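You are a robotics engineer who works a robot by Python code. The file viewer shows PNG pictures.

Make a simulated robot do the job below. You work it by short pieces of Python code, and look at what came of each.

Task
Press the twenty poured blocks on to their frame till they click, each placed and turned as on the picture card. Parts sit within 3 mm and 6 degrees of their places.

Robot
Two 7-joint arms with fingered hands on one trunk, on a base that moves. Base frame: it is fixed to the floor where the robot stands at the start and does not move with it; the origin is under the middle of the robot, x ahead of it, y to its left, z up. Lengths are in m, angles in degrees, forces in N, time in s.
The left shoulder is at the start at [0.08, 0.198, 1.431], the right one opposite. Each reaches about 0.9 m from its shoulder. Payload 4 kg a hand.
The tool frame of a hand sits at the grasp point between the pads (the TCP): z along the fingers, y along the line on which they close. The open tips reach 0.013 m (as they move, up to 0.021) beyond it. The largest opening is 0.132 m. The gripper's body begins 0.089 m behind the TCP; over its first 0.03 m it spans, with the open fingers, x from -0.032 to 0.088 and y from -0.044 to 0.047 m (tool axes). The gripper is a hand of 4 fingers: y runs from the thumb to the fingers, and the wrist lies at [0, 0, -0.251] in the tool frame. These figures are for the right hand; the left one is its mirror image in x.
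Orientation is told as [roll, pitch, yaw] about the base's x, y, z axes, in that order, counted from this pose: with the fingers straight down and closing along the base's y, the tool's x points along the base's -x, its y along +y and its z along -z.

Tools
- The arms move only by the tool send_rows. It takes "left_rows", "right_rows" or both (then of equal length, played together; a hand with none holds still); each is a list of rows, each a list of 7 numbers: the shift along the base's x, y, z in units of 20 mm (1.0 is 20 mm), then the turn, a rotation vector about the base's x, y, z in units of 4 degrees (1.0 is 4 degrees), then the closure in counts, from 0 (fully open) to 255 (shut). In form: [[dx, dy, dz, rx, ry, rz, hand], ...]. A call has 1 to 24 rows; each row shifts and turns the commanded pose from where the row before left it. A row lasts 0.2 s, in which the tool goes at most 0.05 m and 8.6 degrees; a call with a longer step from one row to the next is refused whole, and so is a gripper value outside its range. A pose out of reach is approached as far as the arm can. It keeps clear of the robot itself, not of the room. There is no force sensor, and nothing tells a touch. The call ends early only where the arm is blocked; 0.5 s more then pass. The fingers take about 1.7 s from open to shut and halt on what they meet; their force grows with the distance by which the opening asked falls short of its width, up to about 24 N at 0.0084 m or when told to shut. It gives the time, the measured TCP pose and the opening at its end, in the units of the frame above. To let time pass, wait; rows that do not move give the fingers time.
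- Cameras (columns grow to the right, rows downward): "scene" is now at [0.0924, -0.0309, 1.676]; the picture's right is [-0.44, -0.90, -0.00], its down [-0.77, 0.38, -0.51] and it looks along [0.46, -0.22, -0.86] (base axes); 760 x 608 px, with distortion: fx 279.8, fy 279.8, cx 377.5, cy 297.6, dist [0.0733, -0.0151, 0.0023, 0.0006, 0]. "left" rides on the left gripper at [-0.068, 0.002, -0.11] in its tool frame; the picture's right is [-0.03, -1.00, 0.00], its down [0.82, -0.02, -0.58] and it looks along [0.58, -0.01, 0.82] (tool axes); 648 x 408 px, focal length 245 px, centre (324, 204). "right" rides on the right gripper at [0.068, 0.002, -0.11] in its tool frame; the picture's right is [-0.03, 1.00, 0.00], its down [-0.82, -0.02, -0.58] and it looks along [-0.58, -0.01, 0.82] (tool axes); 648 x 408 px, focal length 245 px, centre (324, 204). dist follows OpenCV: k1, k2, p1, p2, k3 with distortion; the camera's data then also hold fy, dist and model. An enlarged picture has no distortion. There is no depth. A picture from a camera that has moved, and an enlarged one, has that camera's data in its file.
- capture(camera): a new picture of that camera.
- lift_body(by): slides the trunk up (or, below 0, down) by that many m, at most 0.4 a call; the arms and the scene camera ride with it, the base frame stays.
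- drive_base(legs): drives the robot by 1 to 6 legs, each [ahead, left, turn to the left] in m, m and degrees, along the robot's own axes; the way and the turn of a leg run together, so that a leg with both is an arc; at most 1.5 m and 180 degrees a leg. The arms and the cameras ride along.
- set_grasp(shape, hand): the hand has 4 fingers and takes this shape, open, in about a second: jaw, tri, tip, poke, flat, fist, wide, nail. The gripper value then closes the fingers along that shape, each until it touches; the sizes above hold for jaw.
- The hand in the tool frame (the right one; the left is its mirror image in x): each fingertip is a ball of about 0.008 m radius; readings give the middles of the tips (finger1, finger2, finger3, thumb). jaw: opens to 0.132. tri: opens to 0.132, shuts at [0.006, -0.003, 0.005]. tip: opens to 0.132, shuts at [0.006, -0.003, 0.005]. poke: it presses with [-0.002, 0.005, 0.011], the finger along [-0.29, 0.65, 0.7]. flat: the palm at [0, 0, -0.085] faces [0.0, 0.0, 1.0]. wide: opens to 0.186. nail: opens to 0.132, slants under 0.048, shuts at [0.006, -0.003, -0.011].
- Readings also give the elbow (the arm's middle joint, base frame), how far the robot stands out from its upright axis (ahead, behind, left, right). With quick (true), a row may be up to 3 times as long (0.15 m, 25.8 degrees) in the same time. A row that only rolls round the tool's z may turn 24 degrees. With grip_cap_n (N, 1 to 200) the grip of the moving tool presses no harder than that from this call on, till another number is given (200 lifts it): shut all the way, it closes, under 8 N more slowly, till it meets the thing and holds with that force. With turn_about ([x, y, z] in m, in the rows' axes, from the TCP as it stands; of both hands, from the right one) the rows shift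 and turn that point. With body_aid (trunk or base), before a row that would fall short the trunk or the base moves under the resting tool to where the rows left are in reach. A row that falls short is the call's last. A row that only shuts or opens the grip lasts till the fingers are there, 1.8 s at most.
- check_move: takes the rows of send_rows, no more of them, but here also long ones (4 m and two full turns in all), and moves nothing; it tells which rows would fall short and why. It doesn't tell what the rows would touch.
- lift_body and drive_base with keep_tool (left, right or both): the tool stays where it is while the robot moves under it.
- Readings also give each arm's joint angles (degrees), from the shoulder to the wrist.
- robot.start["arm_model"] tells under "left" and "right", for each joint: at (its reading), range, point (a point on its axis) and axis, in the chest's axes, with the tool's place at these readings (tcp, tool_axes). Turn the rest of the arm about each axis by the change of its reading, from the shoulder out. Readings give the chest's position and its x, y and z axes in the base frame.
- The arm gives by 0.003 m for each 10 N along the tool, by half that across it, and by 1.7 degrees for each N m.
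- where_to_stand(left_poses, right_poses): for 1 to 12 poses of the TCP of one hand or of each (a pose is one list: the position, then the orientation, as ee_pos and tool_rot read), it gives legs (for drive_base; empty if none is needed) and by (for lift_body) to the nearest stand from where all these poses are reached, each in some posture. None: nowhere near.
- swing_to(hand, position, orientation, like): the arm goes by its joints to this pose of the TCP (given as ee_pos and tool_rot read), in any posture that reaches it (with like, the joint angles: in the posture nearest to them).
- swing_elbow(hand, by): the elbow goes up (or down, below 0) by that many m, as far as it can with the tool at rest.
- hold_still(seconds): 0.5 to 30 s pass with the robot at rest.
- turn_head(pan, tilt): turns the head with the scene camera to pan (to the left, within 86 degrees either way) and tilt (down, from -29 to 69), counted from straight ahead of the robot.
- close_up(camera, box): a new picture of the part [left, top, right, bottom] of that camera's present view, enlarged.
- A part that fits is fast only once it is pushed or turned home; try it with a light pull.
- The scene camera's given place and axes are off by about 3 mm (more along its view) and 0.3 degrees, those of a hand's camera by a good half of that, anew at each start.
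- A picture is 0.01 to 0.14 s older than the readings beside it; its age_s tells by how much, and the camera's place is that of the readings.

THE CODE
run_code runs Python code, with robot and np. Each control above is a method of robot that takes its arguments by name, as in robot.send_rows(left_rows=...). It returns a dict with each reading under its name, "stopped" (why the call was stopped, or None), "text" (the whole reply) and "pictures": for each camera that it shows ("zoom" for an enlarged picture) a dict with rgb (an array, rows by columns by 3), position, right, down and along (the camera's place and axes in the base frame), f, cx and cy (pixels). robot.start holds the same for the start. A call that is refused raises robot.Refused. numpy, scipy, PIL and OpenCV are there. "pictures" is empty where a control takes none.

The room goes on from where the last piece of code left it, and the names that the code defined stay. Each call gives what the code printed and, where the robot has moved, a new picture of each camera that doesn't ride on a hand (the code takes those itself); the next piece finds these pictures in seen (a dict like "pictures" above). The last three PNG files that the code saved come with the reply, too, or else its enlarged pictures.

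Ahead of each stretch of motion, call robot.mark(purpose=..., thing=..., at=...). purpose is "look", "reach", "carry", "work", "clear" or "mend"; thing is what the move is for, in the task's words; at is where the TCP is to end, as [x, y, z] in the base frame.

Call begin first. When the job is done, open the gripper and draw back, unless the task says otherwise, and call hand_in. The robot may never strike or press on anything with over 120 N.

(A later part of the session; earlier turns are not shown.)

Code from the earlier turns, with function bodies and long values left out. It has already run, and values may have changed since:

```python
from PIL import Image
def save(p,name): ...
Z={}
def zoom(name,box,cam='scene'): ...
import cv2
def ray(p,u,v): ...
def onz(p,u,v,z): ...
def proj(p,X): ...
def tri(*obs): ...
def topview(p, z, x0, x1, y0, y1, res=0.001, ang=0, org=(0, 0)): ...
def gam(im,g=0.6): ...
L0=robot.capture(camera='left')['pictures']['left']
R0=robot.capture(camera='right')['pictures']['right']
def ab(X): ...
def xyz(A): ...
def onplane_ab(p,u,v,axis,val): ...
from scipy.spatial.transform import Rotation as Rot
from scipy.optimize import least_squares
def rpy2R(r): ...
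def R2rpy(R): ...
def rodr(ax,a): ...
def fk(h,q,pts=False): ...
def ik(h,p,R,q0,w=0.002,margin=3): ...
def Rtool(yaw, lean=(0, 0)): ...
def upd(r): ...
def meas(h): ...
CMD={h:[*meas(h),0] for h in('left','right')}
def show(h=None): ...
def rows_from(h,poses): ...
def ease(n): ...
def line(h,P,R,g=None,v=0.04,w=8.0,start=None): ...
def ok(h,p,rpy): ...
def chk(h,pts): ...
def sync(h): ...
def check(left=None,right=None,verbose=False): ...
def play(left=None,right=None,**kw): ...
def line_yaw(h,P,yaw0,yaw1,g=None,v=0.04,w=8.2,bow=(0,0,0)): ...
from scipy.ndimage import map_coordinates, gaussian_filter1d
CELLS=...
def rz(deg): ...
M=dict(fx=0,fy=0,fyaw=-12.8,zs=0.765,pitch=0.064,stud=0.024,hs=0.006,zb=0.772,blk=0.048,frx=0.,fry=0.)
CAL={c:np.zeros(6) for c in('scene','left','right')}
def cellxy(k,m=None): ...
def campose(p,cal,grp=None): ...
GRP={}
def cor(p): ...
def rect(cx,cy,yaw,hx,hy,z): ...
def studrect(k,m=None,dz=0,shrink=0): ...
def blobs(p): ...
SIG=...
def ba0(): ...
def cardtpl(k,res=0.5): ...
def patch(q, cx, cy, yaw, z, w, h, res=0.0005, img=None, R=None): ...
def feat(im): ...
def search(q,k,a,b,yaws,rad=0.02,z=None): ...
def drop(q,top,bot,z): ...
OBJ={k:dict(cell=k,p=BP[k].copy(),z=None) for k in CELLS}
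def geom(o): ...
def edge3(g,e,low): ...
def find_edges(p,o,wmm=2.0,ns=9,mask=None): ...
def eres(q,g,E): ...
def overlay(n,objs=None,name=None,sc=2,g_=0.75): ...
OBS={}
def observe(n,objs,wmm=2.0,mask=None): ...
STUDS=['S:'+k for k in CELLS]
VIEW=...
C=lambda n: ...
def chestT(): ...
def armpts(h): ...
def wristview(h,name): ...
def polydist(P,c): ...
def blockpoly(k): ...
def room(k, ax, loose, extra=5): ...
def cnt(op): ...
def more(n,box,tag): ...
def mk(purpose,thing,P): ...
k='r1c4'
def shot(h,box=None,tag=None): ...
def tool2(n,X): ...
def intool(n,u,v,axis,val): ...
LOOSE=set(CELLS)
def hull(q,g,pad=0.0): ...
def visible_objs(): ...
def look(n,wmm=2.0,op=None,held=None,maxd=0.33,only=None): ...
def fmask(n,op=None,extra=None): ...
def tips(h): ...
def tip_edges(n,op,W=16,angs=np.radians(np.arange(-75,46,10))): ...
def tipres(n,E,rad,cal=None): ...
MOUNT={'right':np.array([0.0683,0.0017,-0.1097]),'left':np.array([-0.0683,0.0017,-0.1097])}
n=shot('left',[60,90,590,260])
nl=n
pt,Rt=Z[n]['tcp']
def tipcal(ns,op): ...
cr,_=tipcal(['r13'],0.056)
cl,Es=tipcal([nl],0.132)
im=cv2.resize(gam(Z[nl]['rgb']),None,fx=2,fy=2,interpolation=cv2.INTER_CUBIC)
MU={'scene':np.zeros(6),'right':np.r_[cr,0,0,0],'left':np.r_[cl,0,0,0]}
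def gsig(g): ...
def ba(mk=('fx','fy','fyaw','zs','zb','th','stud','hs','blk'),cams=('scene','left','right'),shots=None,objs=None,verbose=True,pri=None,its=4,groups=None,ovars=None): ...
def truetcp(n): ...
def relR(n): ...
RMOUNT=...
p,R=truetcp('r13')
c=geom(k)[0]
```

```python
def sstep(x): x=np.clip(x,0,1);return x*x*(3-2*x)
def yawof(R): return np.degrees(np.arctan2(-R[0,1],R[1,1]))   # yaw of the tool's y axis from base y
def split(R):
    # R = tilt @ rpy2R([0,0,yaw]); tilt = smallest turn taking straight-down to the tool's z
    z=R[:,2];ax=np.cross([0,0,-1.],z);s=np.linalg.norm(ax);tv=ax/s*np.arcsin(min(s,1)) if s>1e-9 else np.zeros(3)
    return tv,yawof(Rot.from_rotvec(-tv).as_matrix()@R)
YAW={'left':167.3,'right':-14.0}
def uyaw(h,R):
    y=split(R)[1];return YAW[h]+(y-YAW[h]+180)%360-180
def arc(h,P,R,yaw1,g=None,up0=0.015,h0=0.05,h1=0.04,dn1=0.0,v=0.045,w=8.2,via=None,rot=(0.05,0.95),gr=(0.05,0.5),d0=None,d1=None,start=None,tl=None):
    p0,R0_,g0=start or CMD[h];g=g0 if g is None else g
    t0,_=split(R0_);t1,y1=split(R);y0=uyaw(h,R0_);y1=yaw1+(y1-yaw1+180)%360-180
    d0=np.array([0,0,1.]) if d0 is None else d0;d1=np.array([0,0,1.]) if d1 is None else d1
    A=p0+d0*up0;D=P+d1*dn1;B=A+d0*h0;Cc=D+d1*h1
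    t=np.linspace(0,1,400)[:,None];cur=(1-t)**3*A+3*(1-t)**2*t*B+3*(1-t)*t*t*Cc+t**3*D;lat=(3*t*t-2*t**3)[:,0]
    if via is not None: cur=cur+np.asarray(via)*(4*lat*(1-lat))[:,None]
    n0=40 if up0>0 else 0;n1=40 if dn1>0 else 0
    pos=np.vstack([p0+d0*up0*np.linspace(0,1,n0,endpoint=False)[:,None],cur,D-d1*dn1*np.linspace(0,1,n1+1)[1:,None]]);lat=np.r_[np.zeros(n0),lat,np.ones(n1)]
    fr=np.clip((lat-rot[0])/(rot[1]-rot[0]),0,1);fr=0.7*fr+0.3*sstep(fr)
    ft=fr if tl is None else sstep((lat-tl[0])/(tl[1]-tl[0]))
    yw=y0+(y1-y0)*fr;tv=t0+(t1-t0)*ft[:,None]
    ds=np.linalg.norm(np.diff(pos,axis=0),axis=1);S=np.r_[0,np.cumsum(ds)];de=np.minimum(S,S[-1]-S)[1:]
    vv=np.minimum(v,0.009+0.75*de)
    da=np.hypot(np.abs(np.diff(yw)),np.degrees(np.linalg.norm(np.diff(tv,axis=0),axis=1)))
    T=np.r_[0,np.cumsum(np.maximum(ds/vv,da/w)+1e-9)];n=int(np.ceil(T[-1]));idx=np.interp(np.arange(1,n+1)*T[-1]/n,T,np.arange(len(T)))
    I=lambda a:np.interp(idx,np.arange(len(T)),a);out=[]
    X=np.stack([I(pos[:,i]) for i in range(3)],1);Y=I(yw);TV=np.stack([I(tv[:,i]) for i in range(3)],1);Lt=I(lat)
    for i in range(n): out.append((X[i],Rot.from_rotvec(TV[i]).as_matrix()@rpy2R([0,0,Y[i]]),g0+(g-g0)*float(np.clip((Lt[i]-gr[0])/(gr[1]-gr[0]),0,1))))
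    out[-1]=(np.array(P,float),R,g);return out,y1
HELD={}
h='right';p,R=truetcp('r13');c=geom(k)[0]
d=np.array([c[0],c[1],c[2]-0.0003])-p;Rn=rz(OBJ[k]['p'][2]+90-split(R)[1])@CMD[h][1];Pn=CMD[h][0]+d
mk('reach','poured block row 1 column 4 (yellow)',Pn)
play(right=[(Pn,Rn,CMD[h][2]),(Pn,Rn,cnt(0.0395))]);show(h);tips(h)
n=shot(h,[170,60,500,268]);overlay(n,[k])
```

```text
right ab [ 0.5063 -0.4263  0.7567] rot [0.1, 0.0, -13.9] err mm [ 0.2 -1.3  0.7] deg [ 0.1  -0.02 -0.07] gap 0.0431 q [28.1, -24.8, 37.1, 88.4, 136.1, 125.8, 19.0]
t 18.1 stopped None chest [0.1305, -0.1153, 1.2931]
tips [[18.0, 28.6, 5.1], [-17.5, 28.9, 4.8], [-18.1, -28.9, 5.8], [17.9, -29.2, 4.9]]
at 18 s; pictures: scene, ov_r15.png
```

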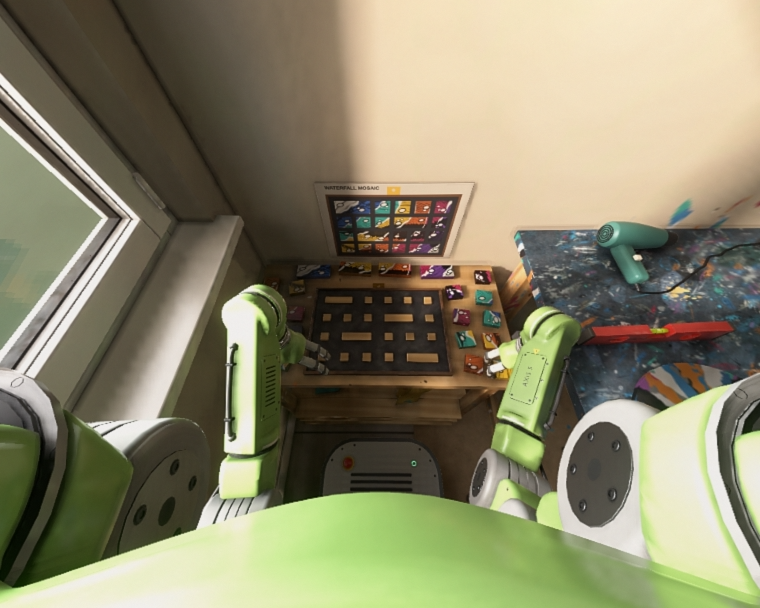

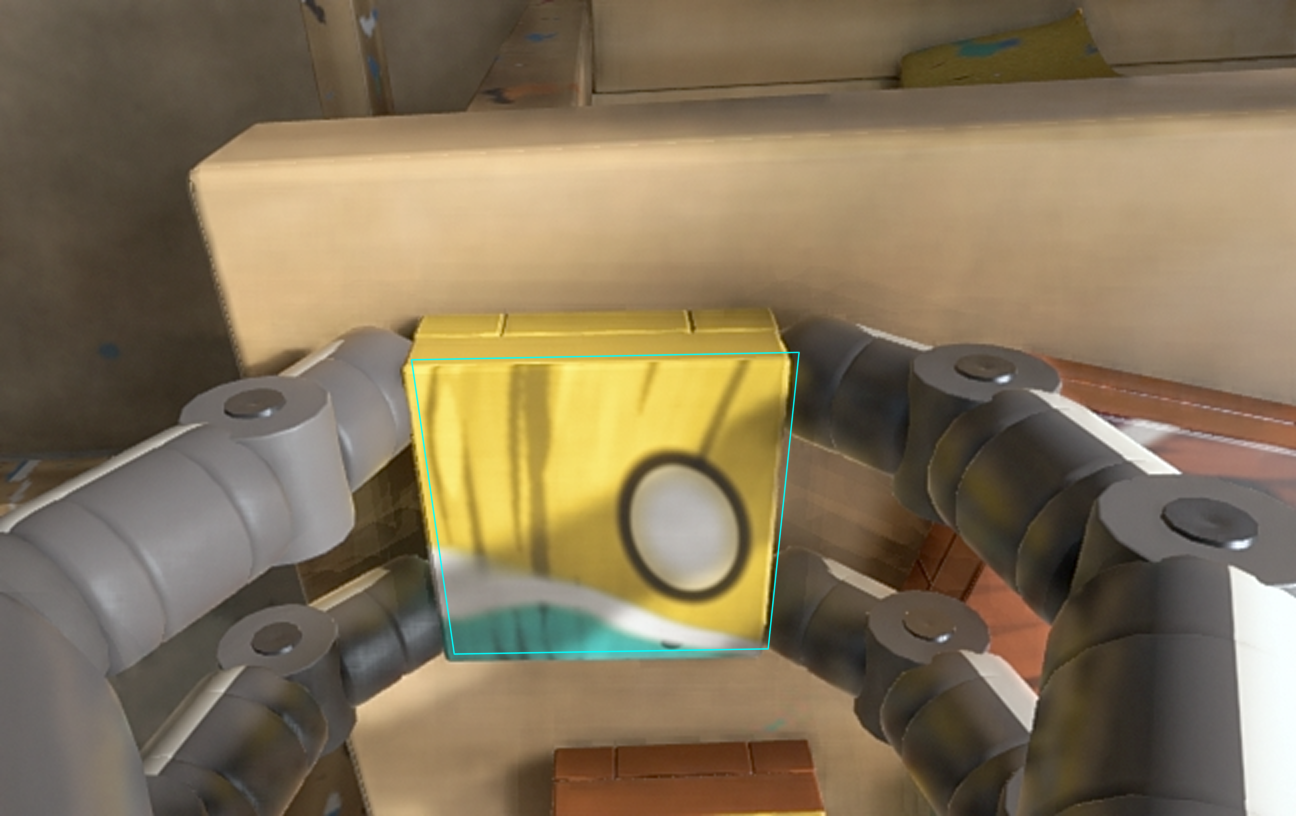

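```python
def fit_block(n,cell,c0,R0_,wmm=(2.5,1.0),tilt_sd=1.5,z_sd=2.0,mask=None,name='H',low=True):
    OBJ[name]=dict(cell=cell,p=np.array([c0[0],c0[1],0.]),z=float(c0[2]),R=R0_.copy(),low=low);q=cor(Z[n]);x=np.zeros(6)
    def setp(x):
        OBJ[name]['p'][:2]=c0[:2]+x[:2]*1e-3;OBJ[name]['z']=float(c0[2]+x[2]*1e-3);OBJ[name]['R']=Rot.from_rotvec(np.radians(x[3:])).as_matrix()@R0_
    for w in wmm:
        E=find_edges(Z[n],name,w,ns=15,mask=mask)
        def f(x):
            setp(x);r=eres(q,geom(name),E);r=np.sign(r)*0.7*np.sqrt(np.log1p((r/0.7)**2))
            return np.r_[r,x/[10,10,z_sd,tilt_sd,tilt_sd,10]*0.7]
        s=least_squares(f,x,diff_step=None);x=s.x;setp(x)
    r=eres(q,geom(name),E);g=geom(name);return g,E,r,x
def draw(n,gs,Es=(),name='ov.png',sc=2):
    p=Z[n];q=cor(p);im=cv2.resize(gam(p['rgb'],0.75),None,fx=sc,fy=sc,interpolation=cv2.INTER_CUBIC)
    for c,R,hs,h_,_ in gs:
        P=c+np.array([[hs[0],hs[1],0],[hs[0],-hs[1],0],[-hs[0],-hs[1],0],[-hs[0],hs[1],0]])@R.T
        if ((P-q['position'])@q['along']).min()>0.02: cv2.polylines(im,[((proj(q,P)+.5)*sc*16).astype(np.int32)],True,(0,255,255),1,cv2.LINE_AA,4)
    for E,r in Es:
        for e,rr in zip(E,r): cv2.circle(im,(int((e[2]+.5)*sc),int((e[3]+.5)*sc)),2,(0,255,0) if abs(rr)<1 else (255,0,0),-1)
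    Image.fromarray(im).save(name)
g,E,r,x=fit_block('r15',k,geom(k)[0],geom(k)[1]);print(x,len(E),np.mean(np.abs(r)<1))
p,R=truetcp('r15');HELD['right']=dict(k=k,t=(g[0]-p)@R,R=R.T@g[1]);print(HELD['right'])
LOOSE.discard(k)
def target(h,k,ztop):
    H=HELD[h];Rb=rz(M['fyaw']);Rt=Rb@H['R'].T;c=cellxy(k)+[0,0,ztop];return c-Rt@H['t'],Rt
P,Rt=target(h,k,M['zs']+0.018+0.016);print(ab(P),R2rpy(Rt))
seq,y1=arc(h,P,Rt,77,up0=0.012,h0=0.05,h1=0.02);print(len(seq),[round(s[0][2],3) for s in seq],check(right=seq))
```

```text
[ 0.3818 -1.0652  0.6177  0.2859 -1.1876  0.2688] 75 0.96
{'k': 'r1c4', 't': array([-0.0004,  0.0003, -0.0011]), 'R': array([[ 0.0007, -0.9999,  0.0162],
       [-1.    , -0.0008, -0.0077],
       [ 0.0078, -0.0162, -0.9998]])}
[ 0.7266 -0.1096  0.7915] [-0.4438  0.9278 77.3213]
15 [np.float64(0.769), np.float64(0.786), np.float64(0.795), np.float64(0.8), np.float64(0.802), np.float64(0.804), np.float64(0.805), np.float64(0.806), np.float64(0.806), np.float64(0.806), np.float64(0.805), np.float64(0.804), np.float64(0.801), np.float64(0.797), np.float64(0.791)] True
at 18 s; pictures: scene
```

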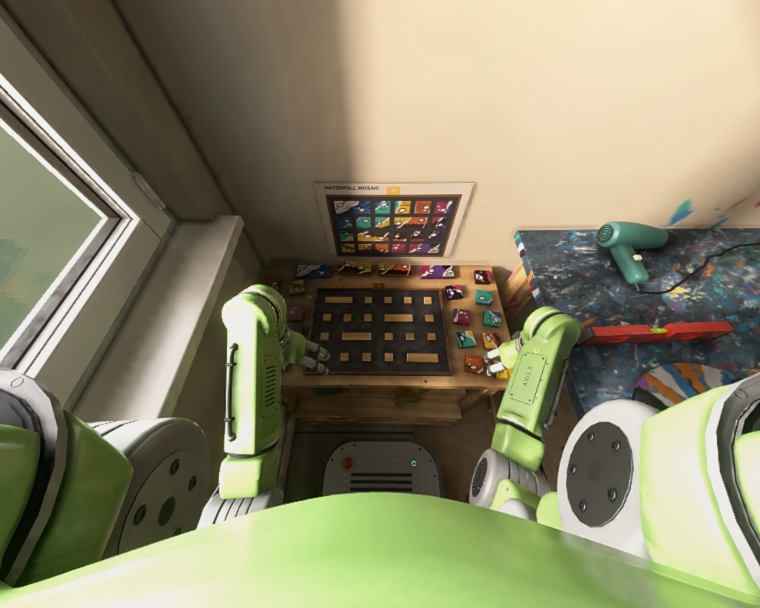

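```python
g,E,r,x=fit_block('r15',k,geom(k)[0],geom(k)[1],tilt_sd=0.05);print(x,len(E),np.mean(np.abs(r)<1))
p,R=truetcp('r15');HELD['right']=dict(k=k,t=(g[0]-p)@R,R=R.T@g[1]);print(HELD['right'])
P,Rt=target(h,k,M['zs']+0.018+0.016);print(ab(P),R2rpy(Rt))
seq,y1=arc(h,P,Rt,77,up0=0.012,h0=0.05,h1=0.02)
mk('carry','poured block row 1 column 4 (yellow)',P)
play(right=seq);YAW[h]=y1;show(h);tips(h)
n=shot(h);n2=more(n,[170,60,500,268],n+'z')
def heldgeom(n,h):
    H=HELD[h];p,R=truetcp(n);nn=CELLS[H['k']][2]
    return (p+R@H['t'],R@H['R'],np.array([M['blk']/2,(M['blk']+(nn-1)*0.064)/2]),M['th'],0)
gh=heldgeom(n,h)
print(look(n,held=gh,wmm=2.5),look(n2,held=gh,wmm=2.5))
draw(n,[gh]+[geom(o) for o in STUDS],[(E,eres(cor(Z[n]),geom(o),E)) for (nn,o),E in OBS.items() if nn==n],'ov1.png')
draw(n2,[gh]+[geom(o) for o in STUDS],[(E,eres(cor(Z[n2]),geom(o),E)) for (nn,o),E in OBS.items() if nn==n2],'ov2.png')
```

```text
[ 0.4504 -1.0245  0.6725 -0.011  -0.0373  0.2688] 75 0.88
{'k': 'r1c4', 't': array([-0.0005,  0.0003, -0.0012]), 'R': array([[ 0.0008, -1.    , -0.002 ],
       [-1.    , -0.0008,  0.0022],
       [-0.0022,  0.002 , -1.    ]])}
[ 0.7267 -0.1096  0.7914] [ 0.1258 -0.1147 77.3251]
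right ab [ 0.7254 -0.1093  0.7916] rot [0.1, -0.1, 77.2] err mm [-1.1  0.6  0.2] deg [-0.02 -0.02 -0.13] gap 0.0435 q [-19.0, 22.2, 26.9, 45.5, 141.8, 116.1, -19.3]
t 21.7 stopped None chest [0.1313, -0.1146, 1.2938]
tips [[18.0, 28.6, 5.1], [-17.5, 28.9, 4.8], [-18.1, -28.9, 5.8], [17.9, -29.2, 4.9]]
['S:r1c5', 'S:r2c45', 'S:r3c5', 'r2c45', 'S:r3c4', 'S:r4c4', 'S:r4c3'] ['S:r1c5', 'S:r2c45']
at 22 s; pictures: scene, ov1.png, ov2.png
```

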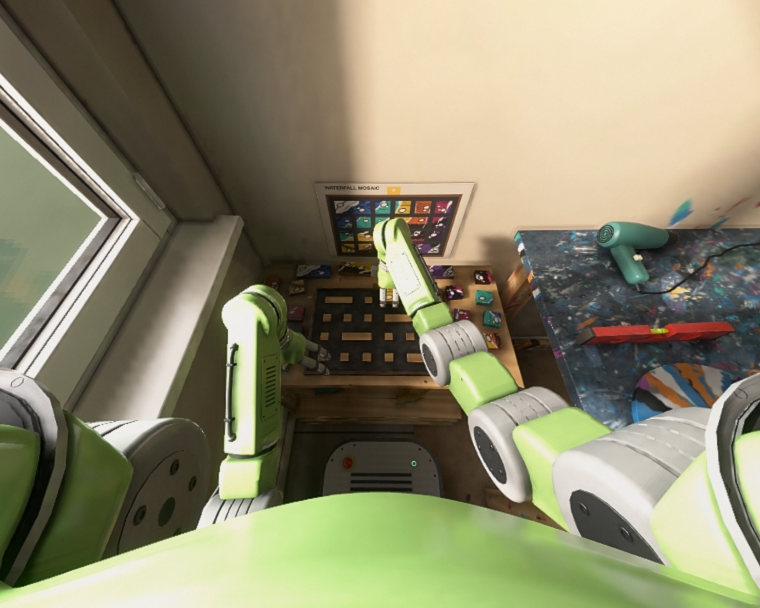

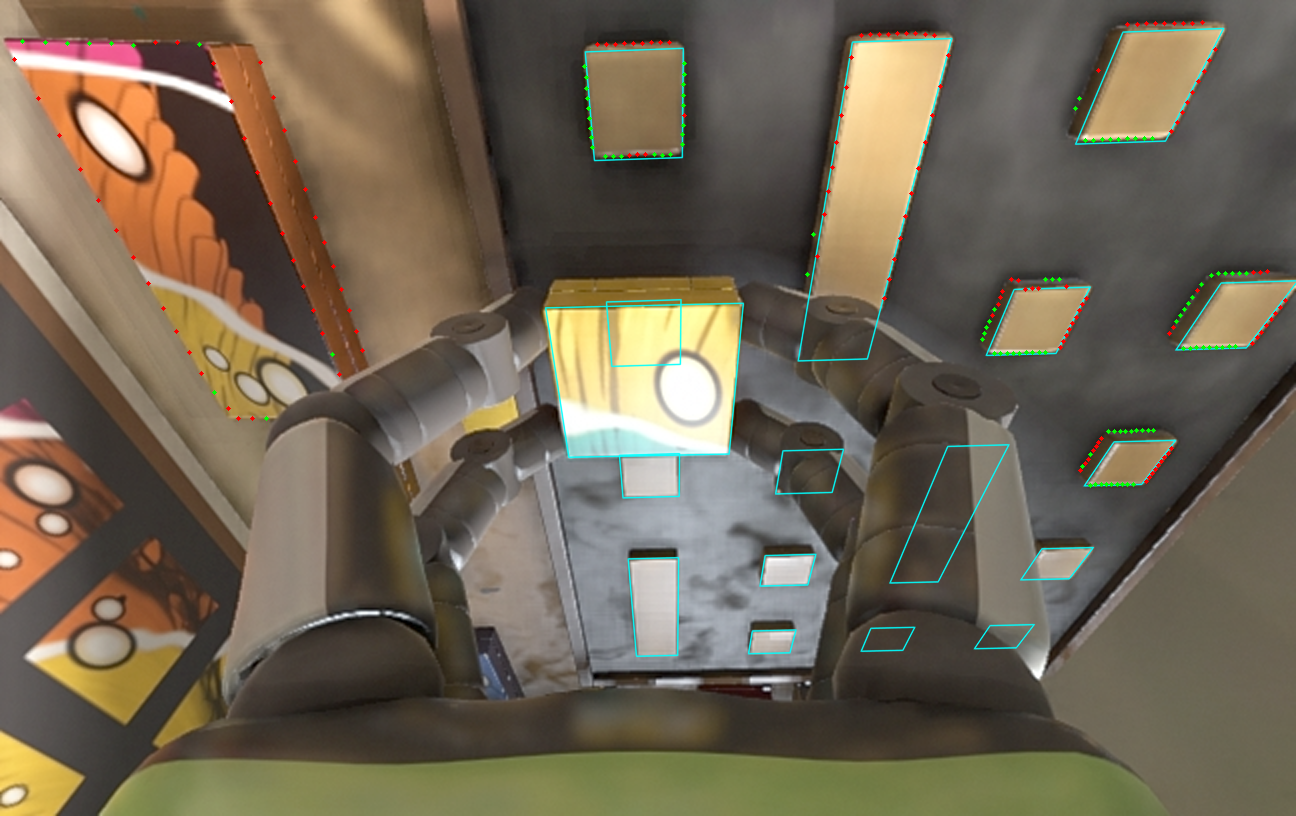

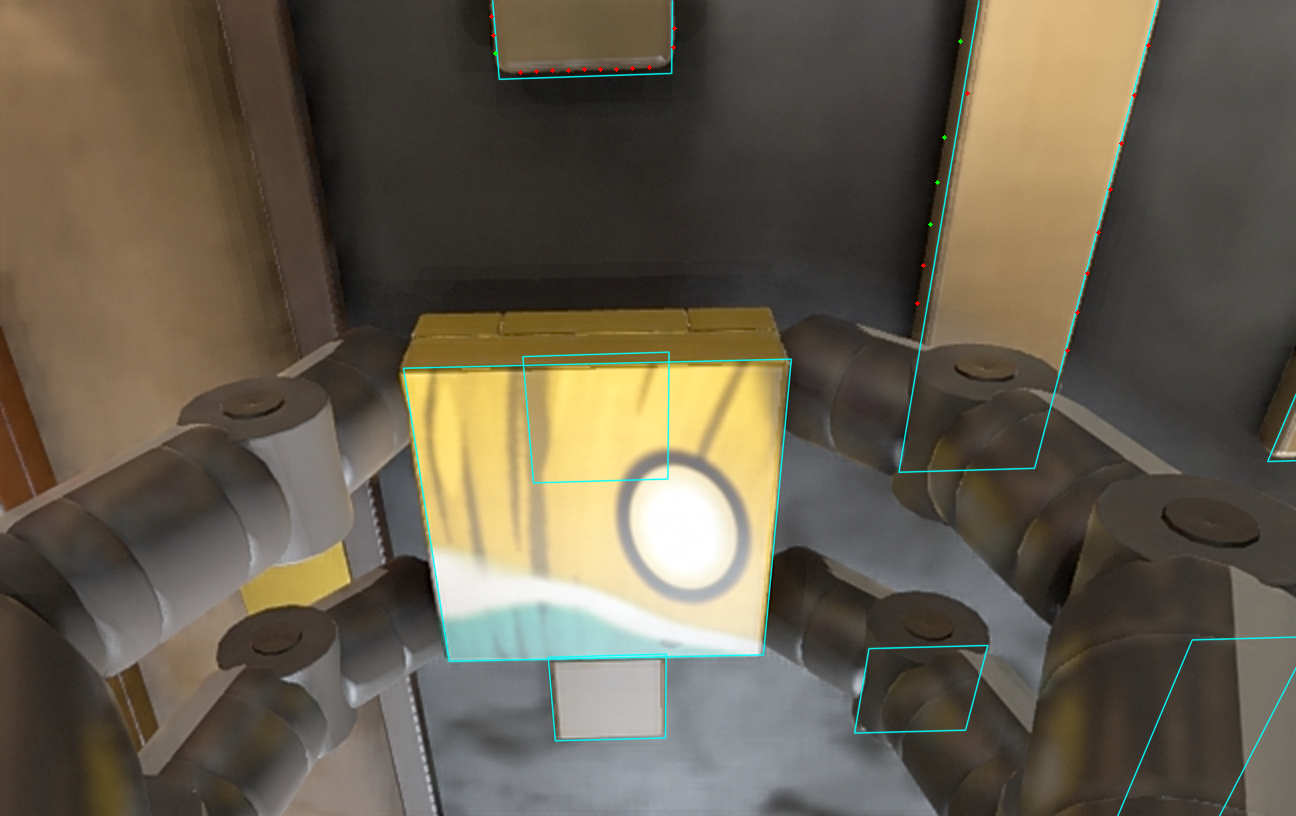

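```python
def find_edges(p,o,wmm=2.0,ns=9,mask=None):
    q=cor(p);g=geom(o);stud=o.startswith('S:');im=p['rgb'].astype(np.float32);out=[];Hh,Ww=im.shape[:2];hand=p['cam']!='scene'
    for e in range(4):
        P,t,n,L=edge3(g,e,False);v=q['position']-P;facing=np.dot(v,n)/np.linalg.norm(v)
        if stud: lows=([False] if facing<0.06 else []) if hand else ([True] if facing>0 else [False])
        else: lows=[False,True] if facing>0.25 and OBJ[o].get('low',True) else [False]
        for low in lows:
            P,t,n,L=edge3(g,e,low);nn=int(ns*(1 if L<0.03 else 1.8));s=np.linspace(-1,1,nn)*(L-0.003)
            X=P+s[:,None]*t;dep=(X-q['position'])@q['along']
            if dep.min()<0.03: continue
            uv=proj(q,X);cen=proj(q,g[0]-g[1][:,2]*(g[3] if low else 0));tt=uv[-1]-uv[0];tt/=np.linalg.norm(tt);ni=np.array([-tt[1],tt[0]])
            if np.dot(ni,uv.mean(0)-cen)<0: ni=-ni
            sc=p['f']/dep.mean()*1e-3;uv=uv+ni*g[4]*1e3*sc
            W=max(wmm*sc,2.0);ks=np.arange(-W-2,W+2.01,0.25);al=np.linspace(-1,1,5)*max(1.2*sc,1)
            pts=uv[:,None,None,:]+ks[None,:,None,None]*ni+al[None,None,:,None]*tt
            okk=(pts[...,0].min((1,2))>1)&(pts[...,0].max((1,2))<Ww-2)&(pts[...,1].min((1,2))>1)&(pts[...,1].max((1,2))<Hh-2)
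            if mask is not None: okk&=map_coordinates(mask,[pts[...,1],pts[...,0]],order=0,mode='nearest').max((1,2))==0
            if not okk.any(): continue
            pr=np.stack([map_coordinates(im[...,c],[pts[...,1],pts[...,0]],order=1,mode='nearest') for c in range(3)],-1).mean(2)
            gr=gaussian_filter1d(pr,3,axis=1,order=1)*4
            mag=np.maximum(-gr[...,0],0) if stud else np.linalg.norm(gr,axis=-1)
            for i in np.where(okk)[0]:
                m=mag[i];loc=[j for j in range(8,len(ks)-8) if m[j]>=m[j-1] and m[j]>m[j+1] and m[j]>2.0]
                if not loc: continue
                if stud: mx=max(m[j] for j in loc);j=[j for j in loc if m[j]>0.45*mx][-1]
                else: j=max(loc,key=lambda j:m[j]*np.exp(-0.5*(ks[j]/W)**2))
                dj=0.5*(m[j-1]-m[j+1])/(m[j-1]-2*m[j]+m[j+1]);u=uv[i]+ni*(ks[j]+dj*0.25)
                out.append((e,low,u[0],u[1],ni[0],ni[1]))
    return np.array(out).reshape(-1,6)
for nn in ['la1','la2','ra2','rr0']: observe(nn,[o for o in VIEW[nn] if o.startswith('S:')],1.2)
look('r11',op=0.058,only=STUDS)
look(n,held=gh,wmm=2.5);look(n2,held=gh,wmm=2.5)
ba(mk=(),cams=(),shots=[n,n2],objs=[],verbose=False);print(GRP[n].round(2))
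gh=heldgeom(n,h);print(look(n,held=gh,wmm=1.2),look(n2,held=gh,wmm=1.2))
ba(its=6);print({g:v.round(2).tolist() for g,v in GRP.items()})
gh=heldgeom(n,h);g,E,r,x=fit_block(n2,k,gh[0],gh[1],tilt_sd=0.1,z_sd=1.0,wmm=(1.5,0.8));print('refit',x,np.mean(np.abs(r)<1))
p,R=truetcp(n);print('true tcp - cmd',(p-CMD[h][0])*1000,np.degrees(Rot.from_matrix(R@CMD[h][1].T).as_rotvec()))
print('block-cell',(g[0]-cellxy(k))*1000,Rot.from_matrix(g[1]).as_euler('xyz',degrees=True),M['fyaw'])
draw(n,[g],[(E,eres(cor(Z[n]),geom(o),E)) for (nn,o),E in OBS.items() if nn==n],'ov1.png');draw(n2,[g],[(E,r)],'ov2.png')
```

```text
[-0.07  0.51 -1.6   0.08 -0.1  -0.08]
['S:r1c5', 'S:r2c45', 'S:r3c5', 'S:r1c3', 'r2c45', 'S:r3c4', 'S:r4c4', 'S:r1c12', 'S:r4c3', 'S:r2c1'] ['S:r1c5', 'S:r2c45', 'S:r1c3']
n 5092 median |r| 0.15 inl 0.94
{'fx': '0.59769(0.00046)', 'fy': '-0.21519(0.00052)', 'fyaw': '-12.72969(0.08578)', 'zs': '0.75903(0.00058)', 'zb': '0.75743(0.00061)', 'th': '0.01735(0.00008)', 'stud': '0.02364(0.00007)', 'hs': '0.00648(0.00019)', 'blk': '0.04759(0.00005)'}
scene [-1.5   3.67  5.97 -0.05 -0.5   0.07] [1.03 1.04 0.87 0.09 0.09 0.1 ]
left [-1.54 -0.79  0.74  0.07  0.1   0.2 ] [0.37 0.38 0.6  0.11 0.1  0.11]
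right [ 0.68 -1.27 -3.1  -0.17  0.02  0.08] [0.3  0.33 0.52 0.06 0.08 0.09]
frame ab [ 0.6305 -0.0774  0.    ]
{'l2': [-0.29, -0.36, -0.79, 0.05, 0.01, -0.03], 'r0': [0.2, 0.85, 0.79, 0.01, 0.02, -0.01], 'r2': [0.91, 0.2, -0.0, 0.04, -0.01, 0.07], 's0': [0.18, 0.13, 0.03, 0.03, 0.0, 0.01], 's1': [-0.01, 0.0, -0.16, 0.02, -0.02, 0.02], 's2': [-0.16, 0.05, -0.24, 0.01, -0.0, 0.0], 'r11': [-0.83, -0.38, 0.92, 0.05, -0.01, -0.04], 'r13': [0.16, -0.24, 0.9, -0.01, -0.01, 0.0], 'r16': [0.03, 0.27, -1.08, 0.03, -0.09, -0.04]}
refit [ 0.3212 -0.0499  0.39   -0.0406  0.0135 -0.1124] 0.8133333333333334
true tcp - cmd [-0.7076 -1.406   0.5268] [ 0.1091  0.1014 -0.3811]
block-cell [ -0.5142  -1.2709 793.5018] [  0.0411   0.1271 -13.2128] -12.729689953933496
at 22 s; pictures: ov1.png, ov2.png
```

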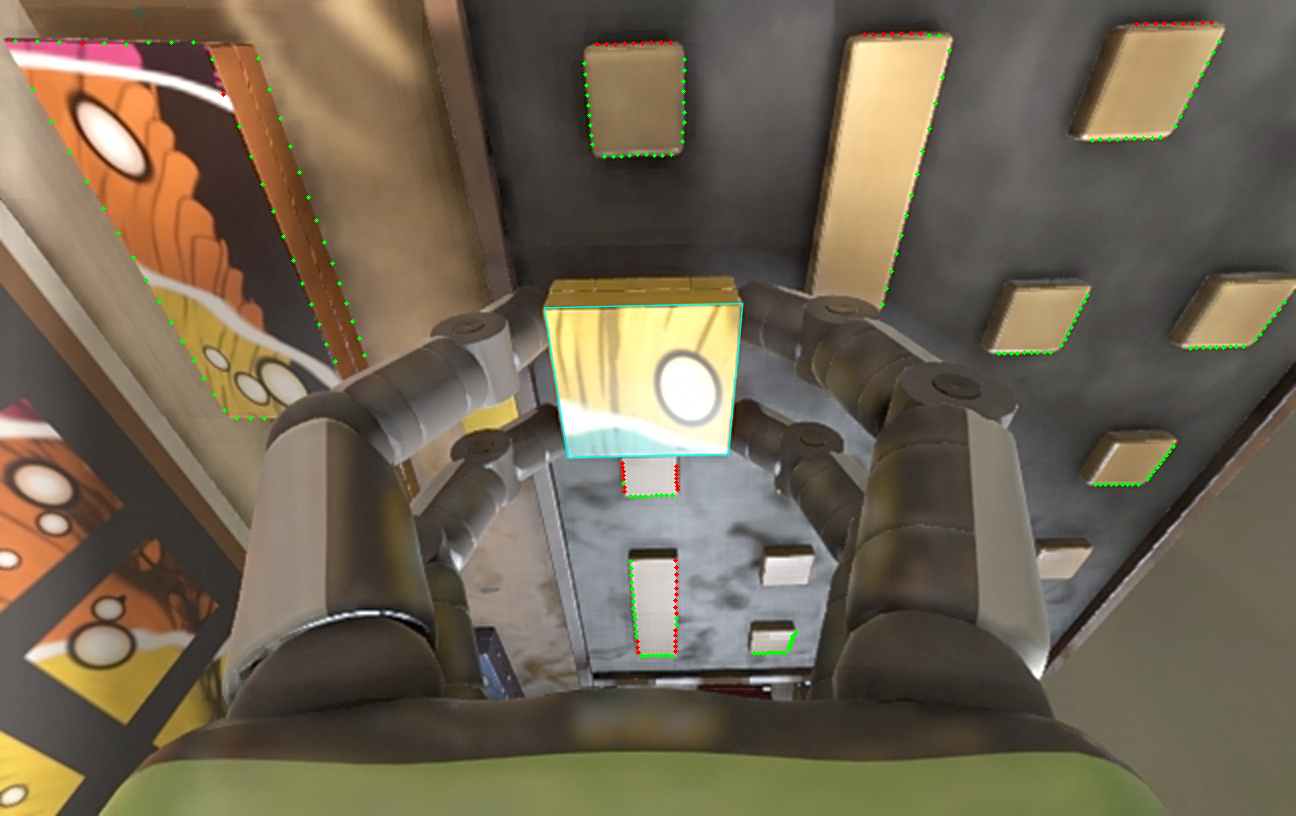

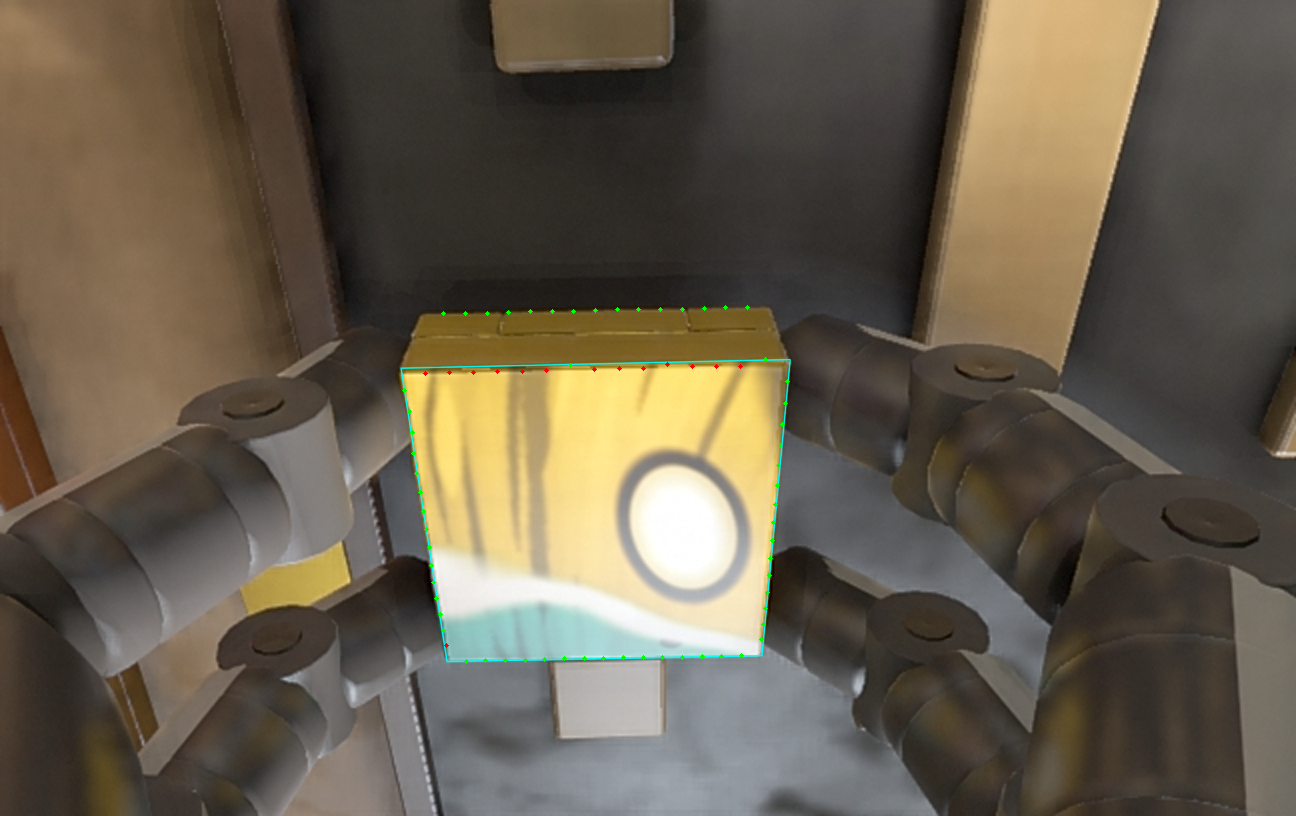

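```python
def measure_held(h,show_=True,refit=True,save_=True):
    H=HELD[h];k=H['k'];n=shot(h);box=[170,60,500,268] if CELLS[k][2]==1 else [110,40,540,310];n2=more(n,box,n+'z')
    for w in (2.8,1.2):
        gh=heldgeom(n,h);u=look(n,held=gh,wmm=w);look(n2,held=gh,wmm=w)
        ba(mk=(),cams=(),shots=[n,n2],objs=[],verbose=False,its=5)
    gh=heldgeom(n,h);g,E,r,x=fit_block(n2,k,gh[0],gh[1],tilt_sd=0.15,z_sd=1.0,wmm=(2.0,0.8))
    p,R=truetcp(n);e=Rot.from_matrix(g[1]).as_euler('xyz',degrees=True);d=(g[0]-cellxy(k))*1000
    rs=np.concatenate([eres(cor(Z[nn]),geom(o),E_) for (nn,o),E_ in OBS.items() if nn==n])
    if show_:
        print(n,'refs',len(u),'inl %.2f'%np.mean(np.abs(rs)<1),'| in-hand shift',x.round(2),'inl %.2f'%np.mean(np.abs(r)<1.2))
        print('  tcp-cmd',((p-CMD[h][0])*1000).round(2),'read-cmd',((meas(h)[0]-CMD[h][0])*1000).round(1),'| block-cell ab',ab([d[0],d[1],0])[:2].round(2),'top z %.2f'%d[2],'tilt',e[:2].round(2),'yaw %.2f'%((e[2]-M['fyaw']+180)%360-180))
    if save_: draw(n,[g],[(E_,eres(cor(Z[n]),geom(o),E_)) for (nn,o),E_ in OBS.items() if nn==n],'ov1.png');draw(n2,[g],[(E,r)],'ov2.png')
    if refit: HELD[h]=dict(k=k,t=(g[0]-p)@R,R=R.T@g[1])
    return g,n
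def corrected(h,g,ztop):
    # commanded pose that puts the held block (now at g) level over its cell with its top at ztop
    k=HELD[h]['k'];dR=rz(M['fyaw'])@g[1].T;dR=rz(Rot.from_matrix(dR).as_euler('xyz',degrees=True)[2])
    c=cellxy(k)+[0,0,ztop];return c+dR@(CMD[h][0]-g[0]),dR@CMD[h][1]
HELD[h]=dict(k=k,t=(g[0]-p)@R,R=R.T@g[1])
P,Rt=corrected(h,g,M['zs']+0.018+0.002)
mk('carry','poured block row 1 column 4 (yellow)',P)
play(right=line(h,P,Rt,v=0.009));g,n=measure_held(h)
```

```text
r17 refs 9 inl 0.76 | in-hand shift [ 0.05  0.01  0.01 -0.08  0.03 -0.03] inl 0.79
  tcp-cmd [-0.17 -1.66  1.42] read-cmd [ 0.1 -0.5  1.6] | block-cell ab [ 0.61 -0.11] top z 779.93 tilt [-0.    0.03] yaw -0.06
at 23 s; pictures: scene, ov1.png, ov2.png
```

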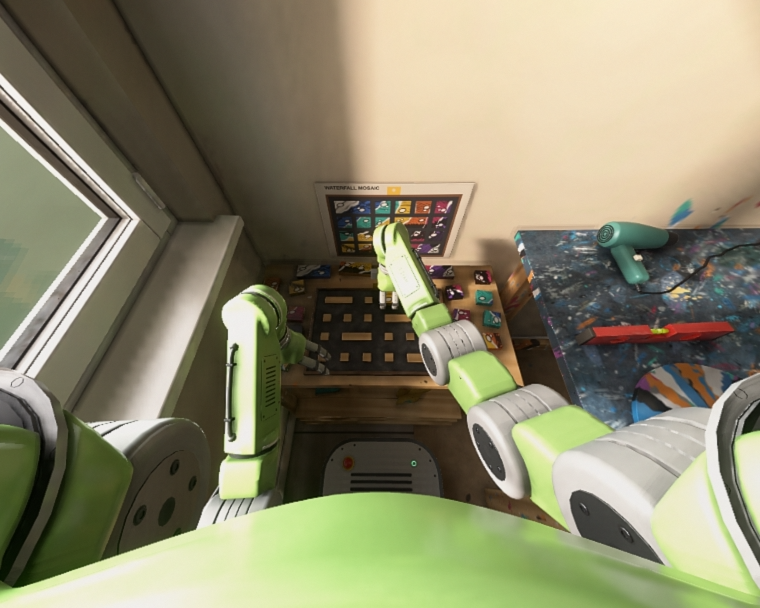

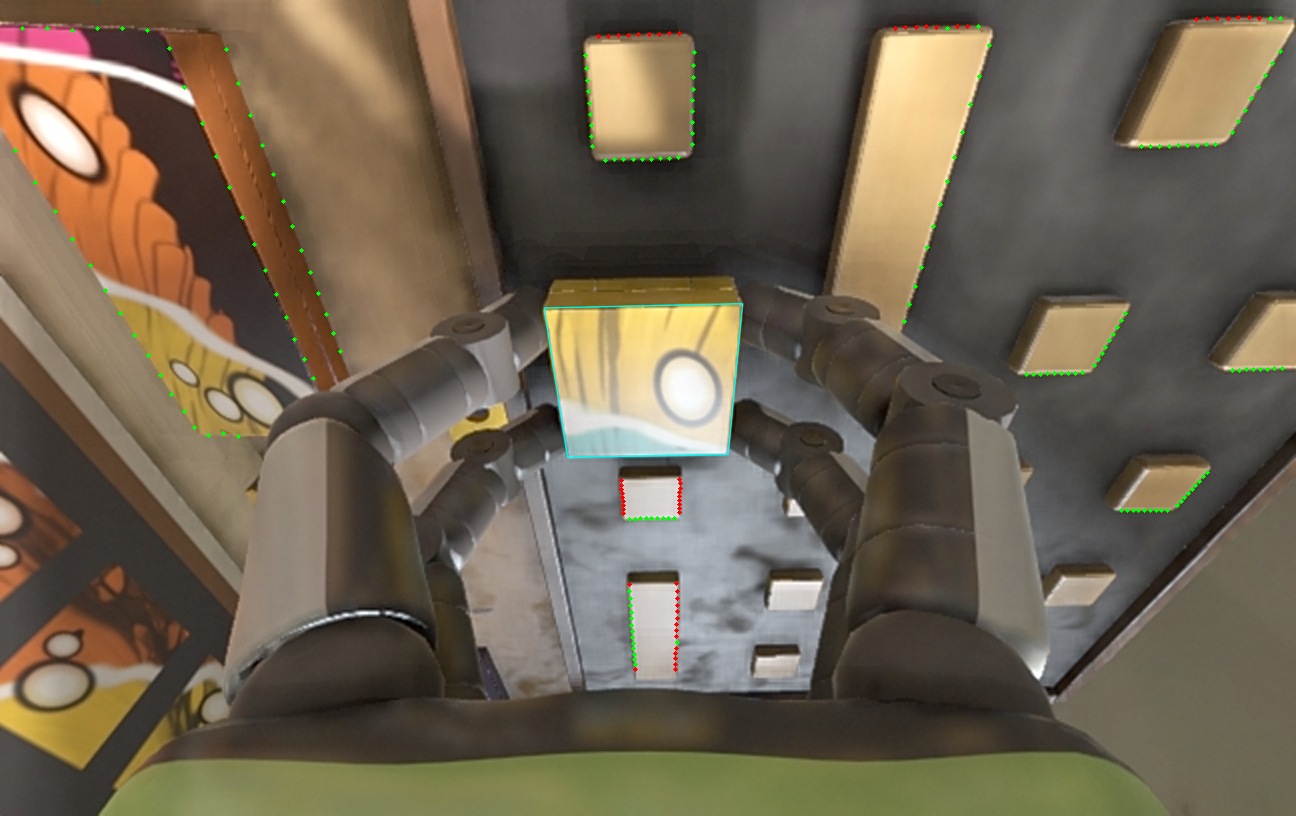

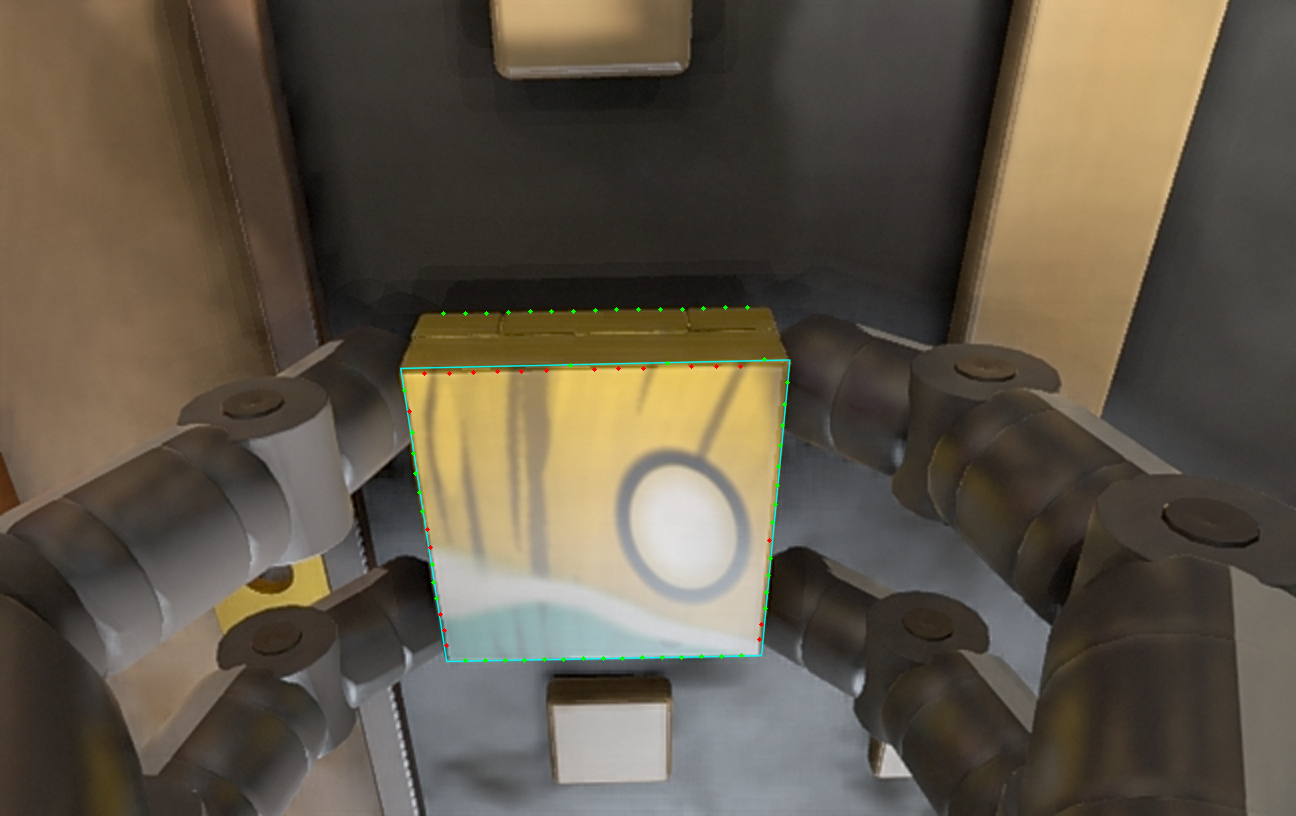

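```python
P,Rt=corrected(h,g,0.769)
mk('work','poured block row 1 column 4 (yellow)',P)
p0=CMD[h][0];seq=[(np.r_[P[:2],p0[2]+(P[2]-p0[2])*s],Rt,CMD[h][2]) for s in (0.25,0.5,0.75,1.0)]
play(right=seq);g,n=measure_held(h);show(h);tips(h)
```

```text
r18 refs 8 inl 0.74 | in-hand shift [-0.04 -0.07  0.2  -0.1  -0.02  0.06] inl 0.76
  tcp-cmd [-0.2  -1.58  2.01] read-cmd [0.6 0.2 1.4] | block-cell ab [-0.07 -0.  ] top z 769.79 tilt [-0.18  0.02] yaw 0.01
right ab [ 0.7269 -0.1078  0.7674] rot [0.2, 0.0, 77.5] err mm [0.6 0.2 1.4] deg [-0.1   0.1  -0.37] gap 0.0437 q [-19.2, 24.2, 22.7, 43.8, 144.7, 110.4, -16.6]
t 24.2 stopped None chest [0.131, -0.1147, 1.2938]
tips [[18.0, 28.6, 5.1], [-17.5, 28.9, 4.8], [-18.1, -28.9, 5.8], [17.9, -29.2, 4.9]]
at 24 s; pictures: scene, ov1.png, ov2.png
```

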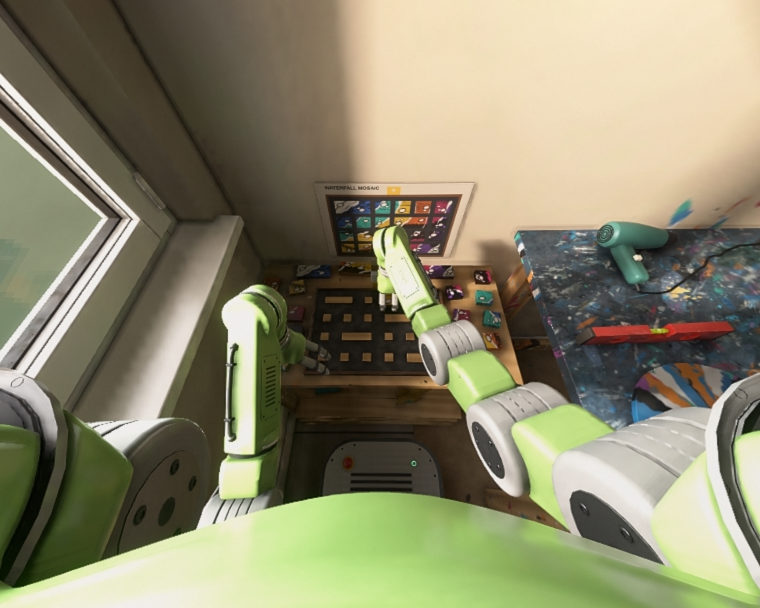

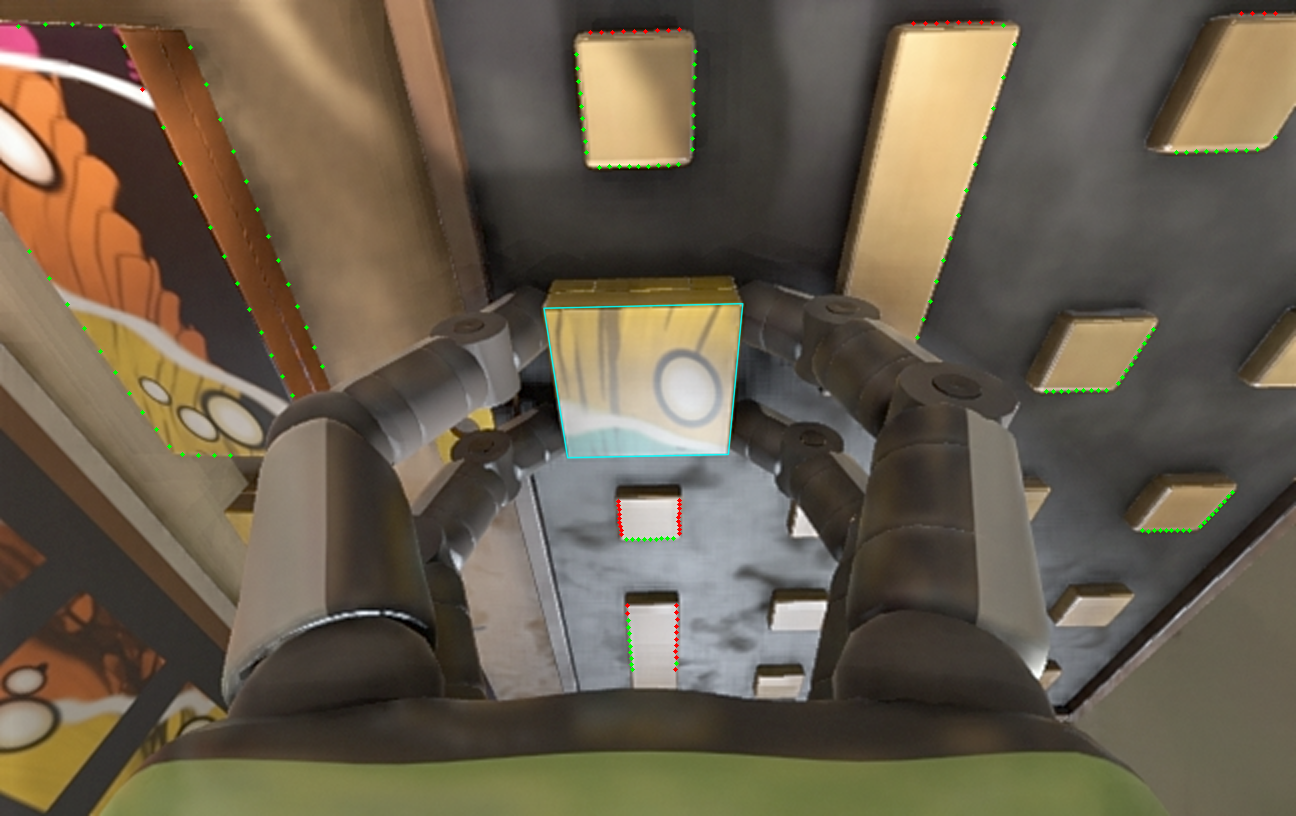

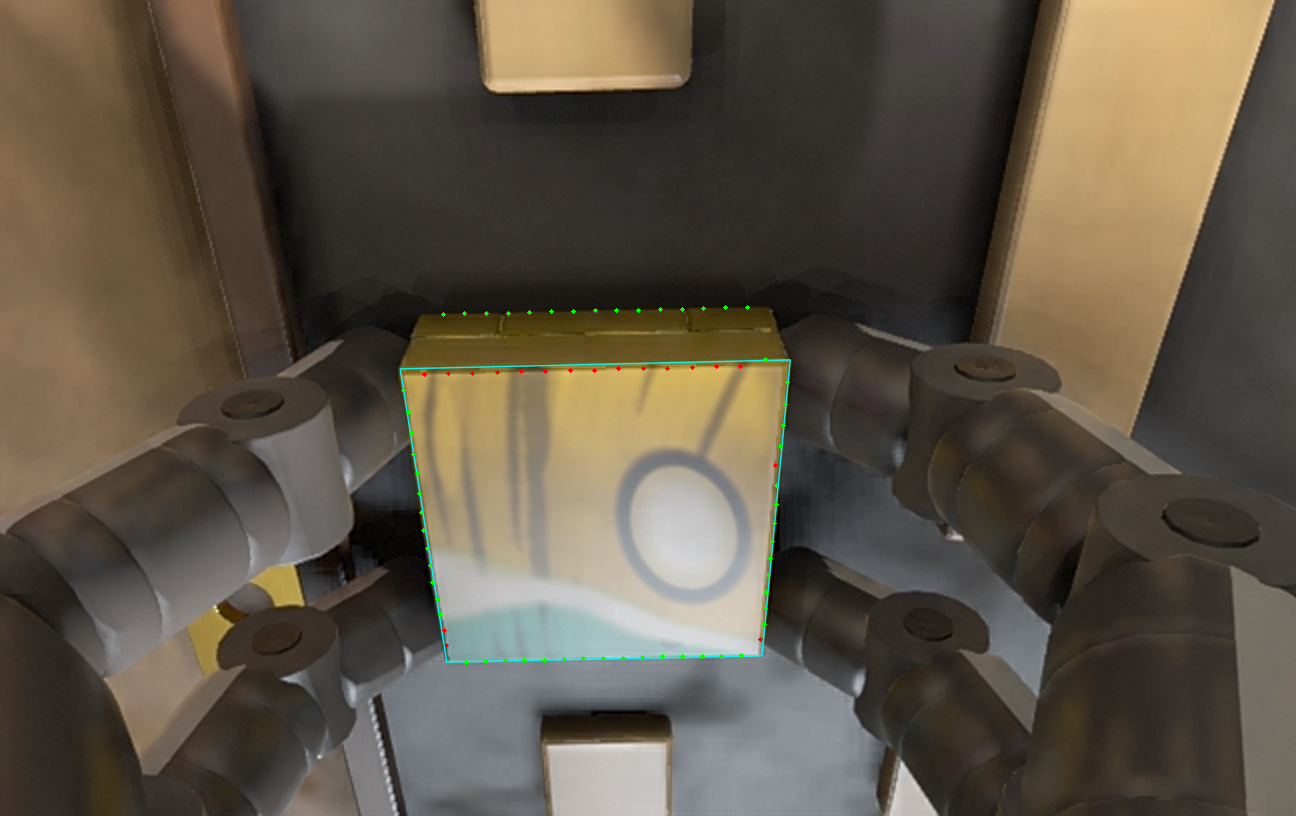

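```python
mk('work','poured block row 1 column 4 (yellow)',CMD[h][0]-[0,0,0.006])
p0,Rt,gg=CMD[h];Pseat=p0.copy()
play(right=[(p0-[0,0,dz],Rt,gg) for dz in (0.002,0.004,0.006)]);g,n=measure_held(h);show(h);tips(h)
```

```text
r19 refs 8 inl 0.74 | in-hand shift [-0.48  0.    0.84 -0.11 -0.04 -0.1 ] inl 0.79
  tcp-cmd [ 0.37 -1.78  6.92] read-cmd [ 0.5 -1.   6.7] | block-cell ab [ 0.06 -0.18] top z 769.54 tilt [-0.24 -0.16] yaw -0.11
right ab [ 0.727  -0.109   0.7667] rot [0.0, 0.0, 77.5] err mm [ 0.5 -1.   6.7] deg [-0.14 -0.1  -0.37] gap 0.0444 q [-19.2, 24.7, 22.1, 43.5, 145.1, 109.7, -16.3]
t 25.0 stopped None chest [0.1308, -0.1154, 1.2941]
tips [[18.4, 29.6, 4.6], [-17.7, 30.0, 5.2], [-18.1, -28.9, 5.8], [17.8, -27.9, 4.2]]
at 25 s; pictures: scene, ov1.png, ov2.png
```

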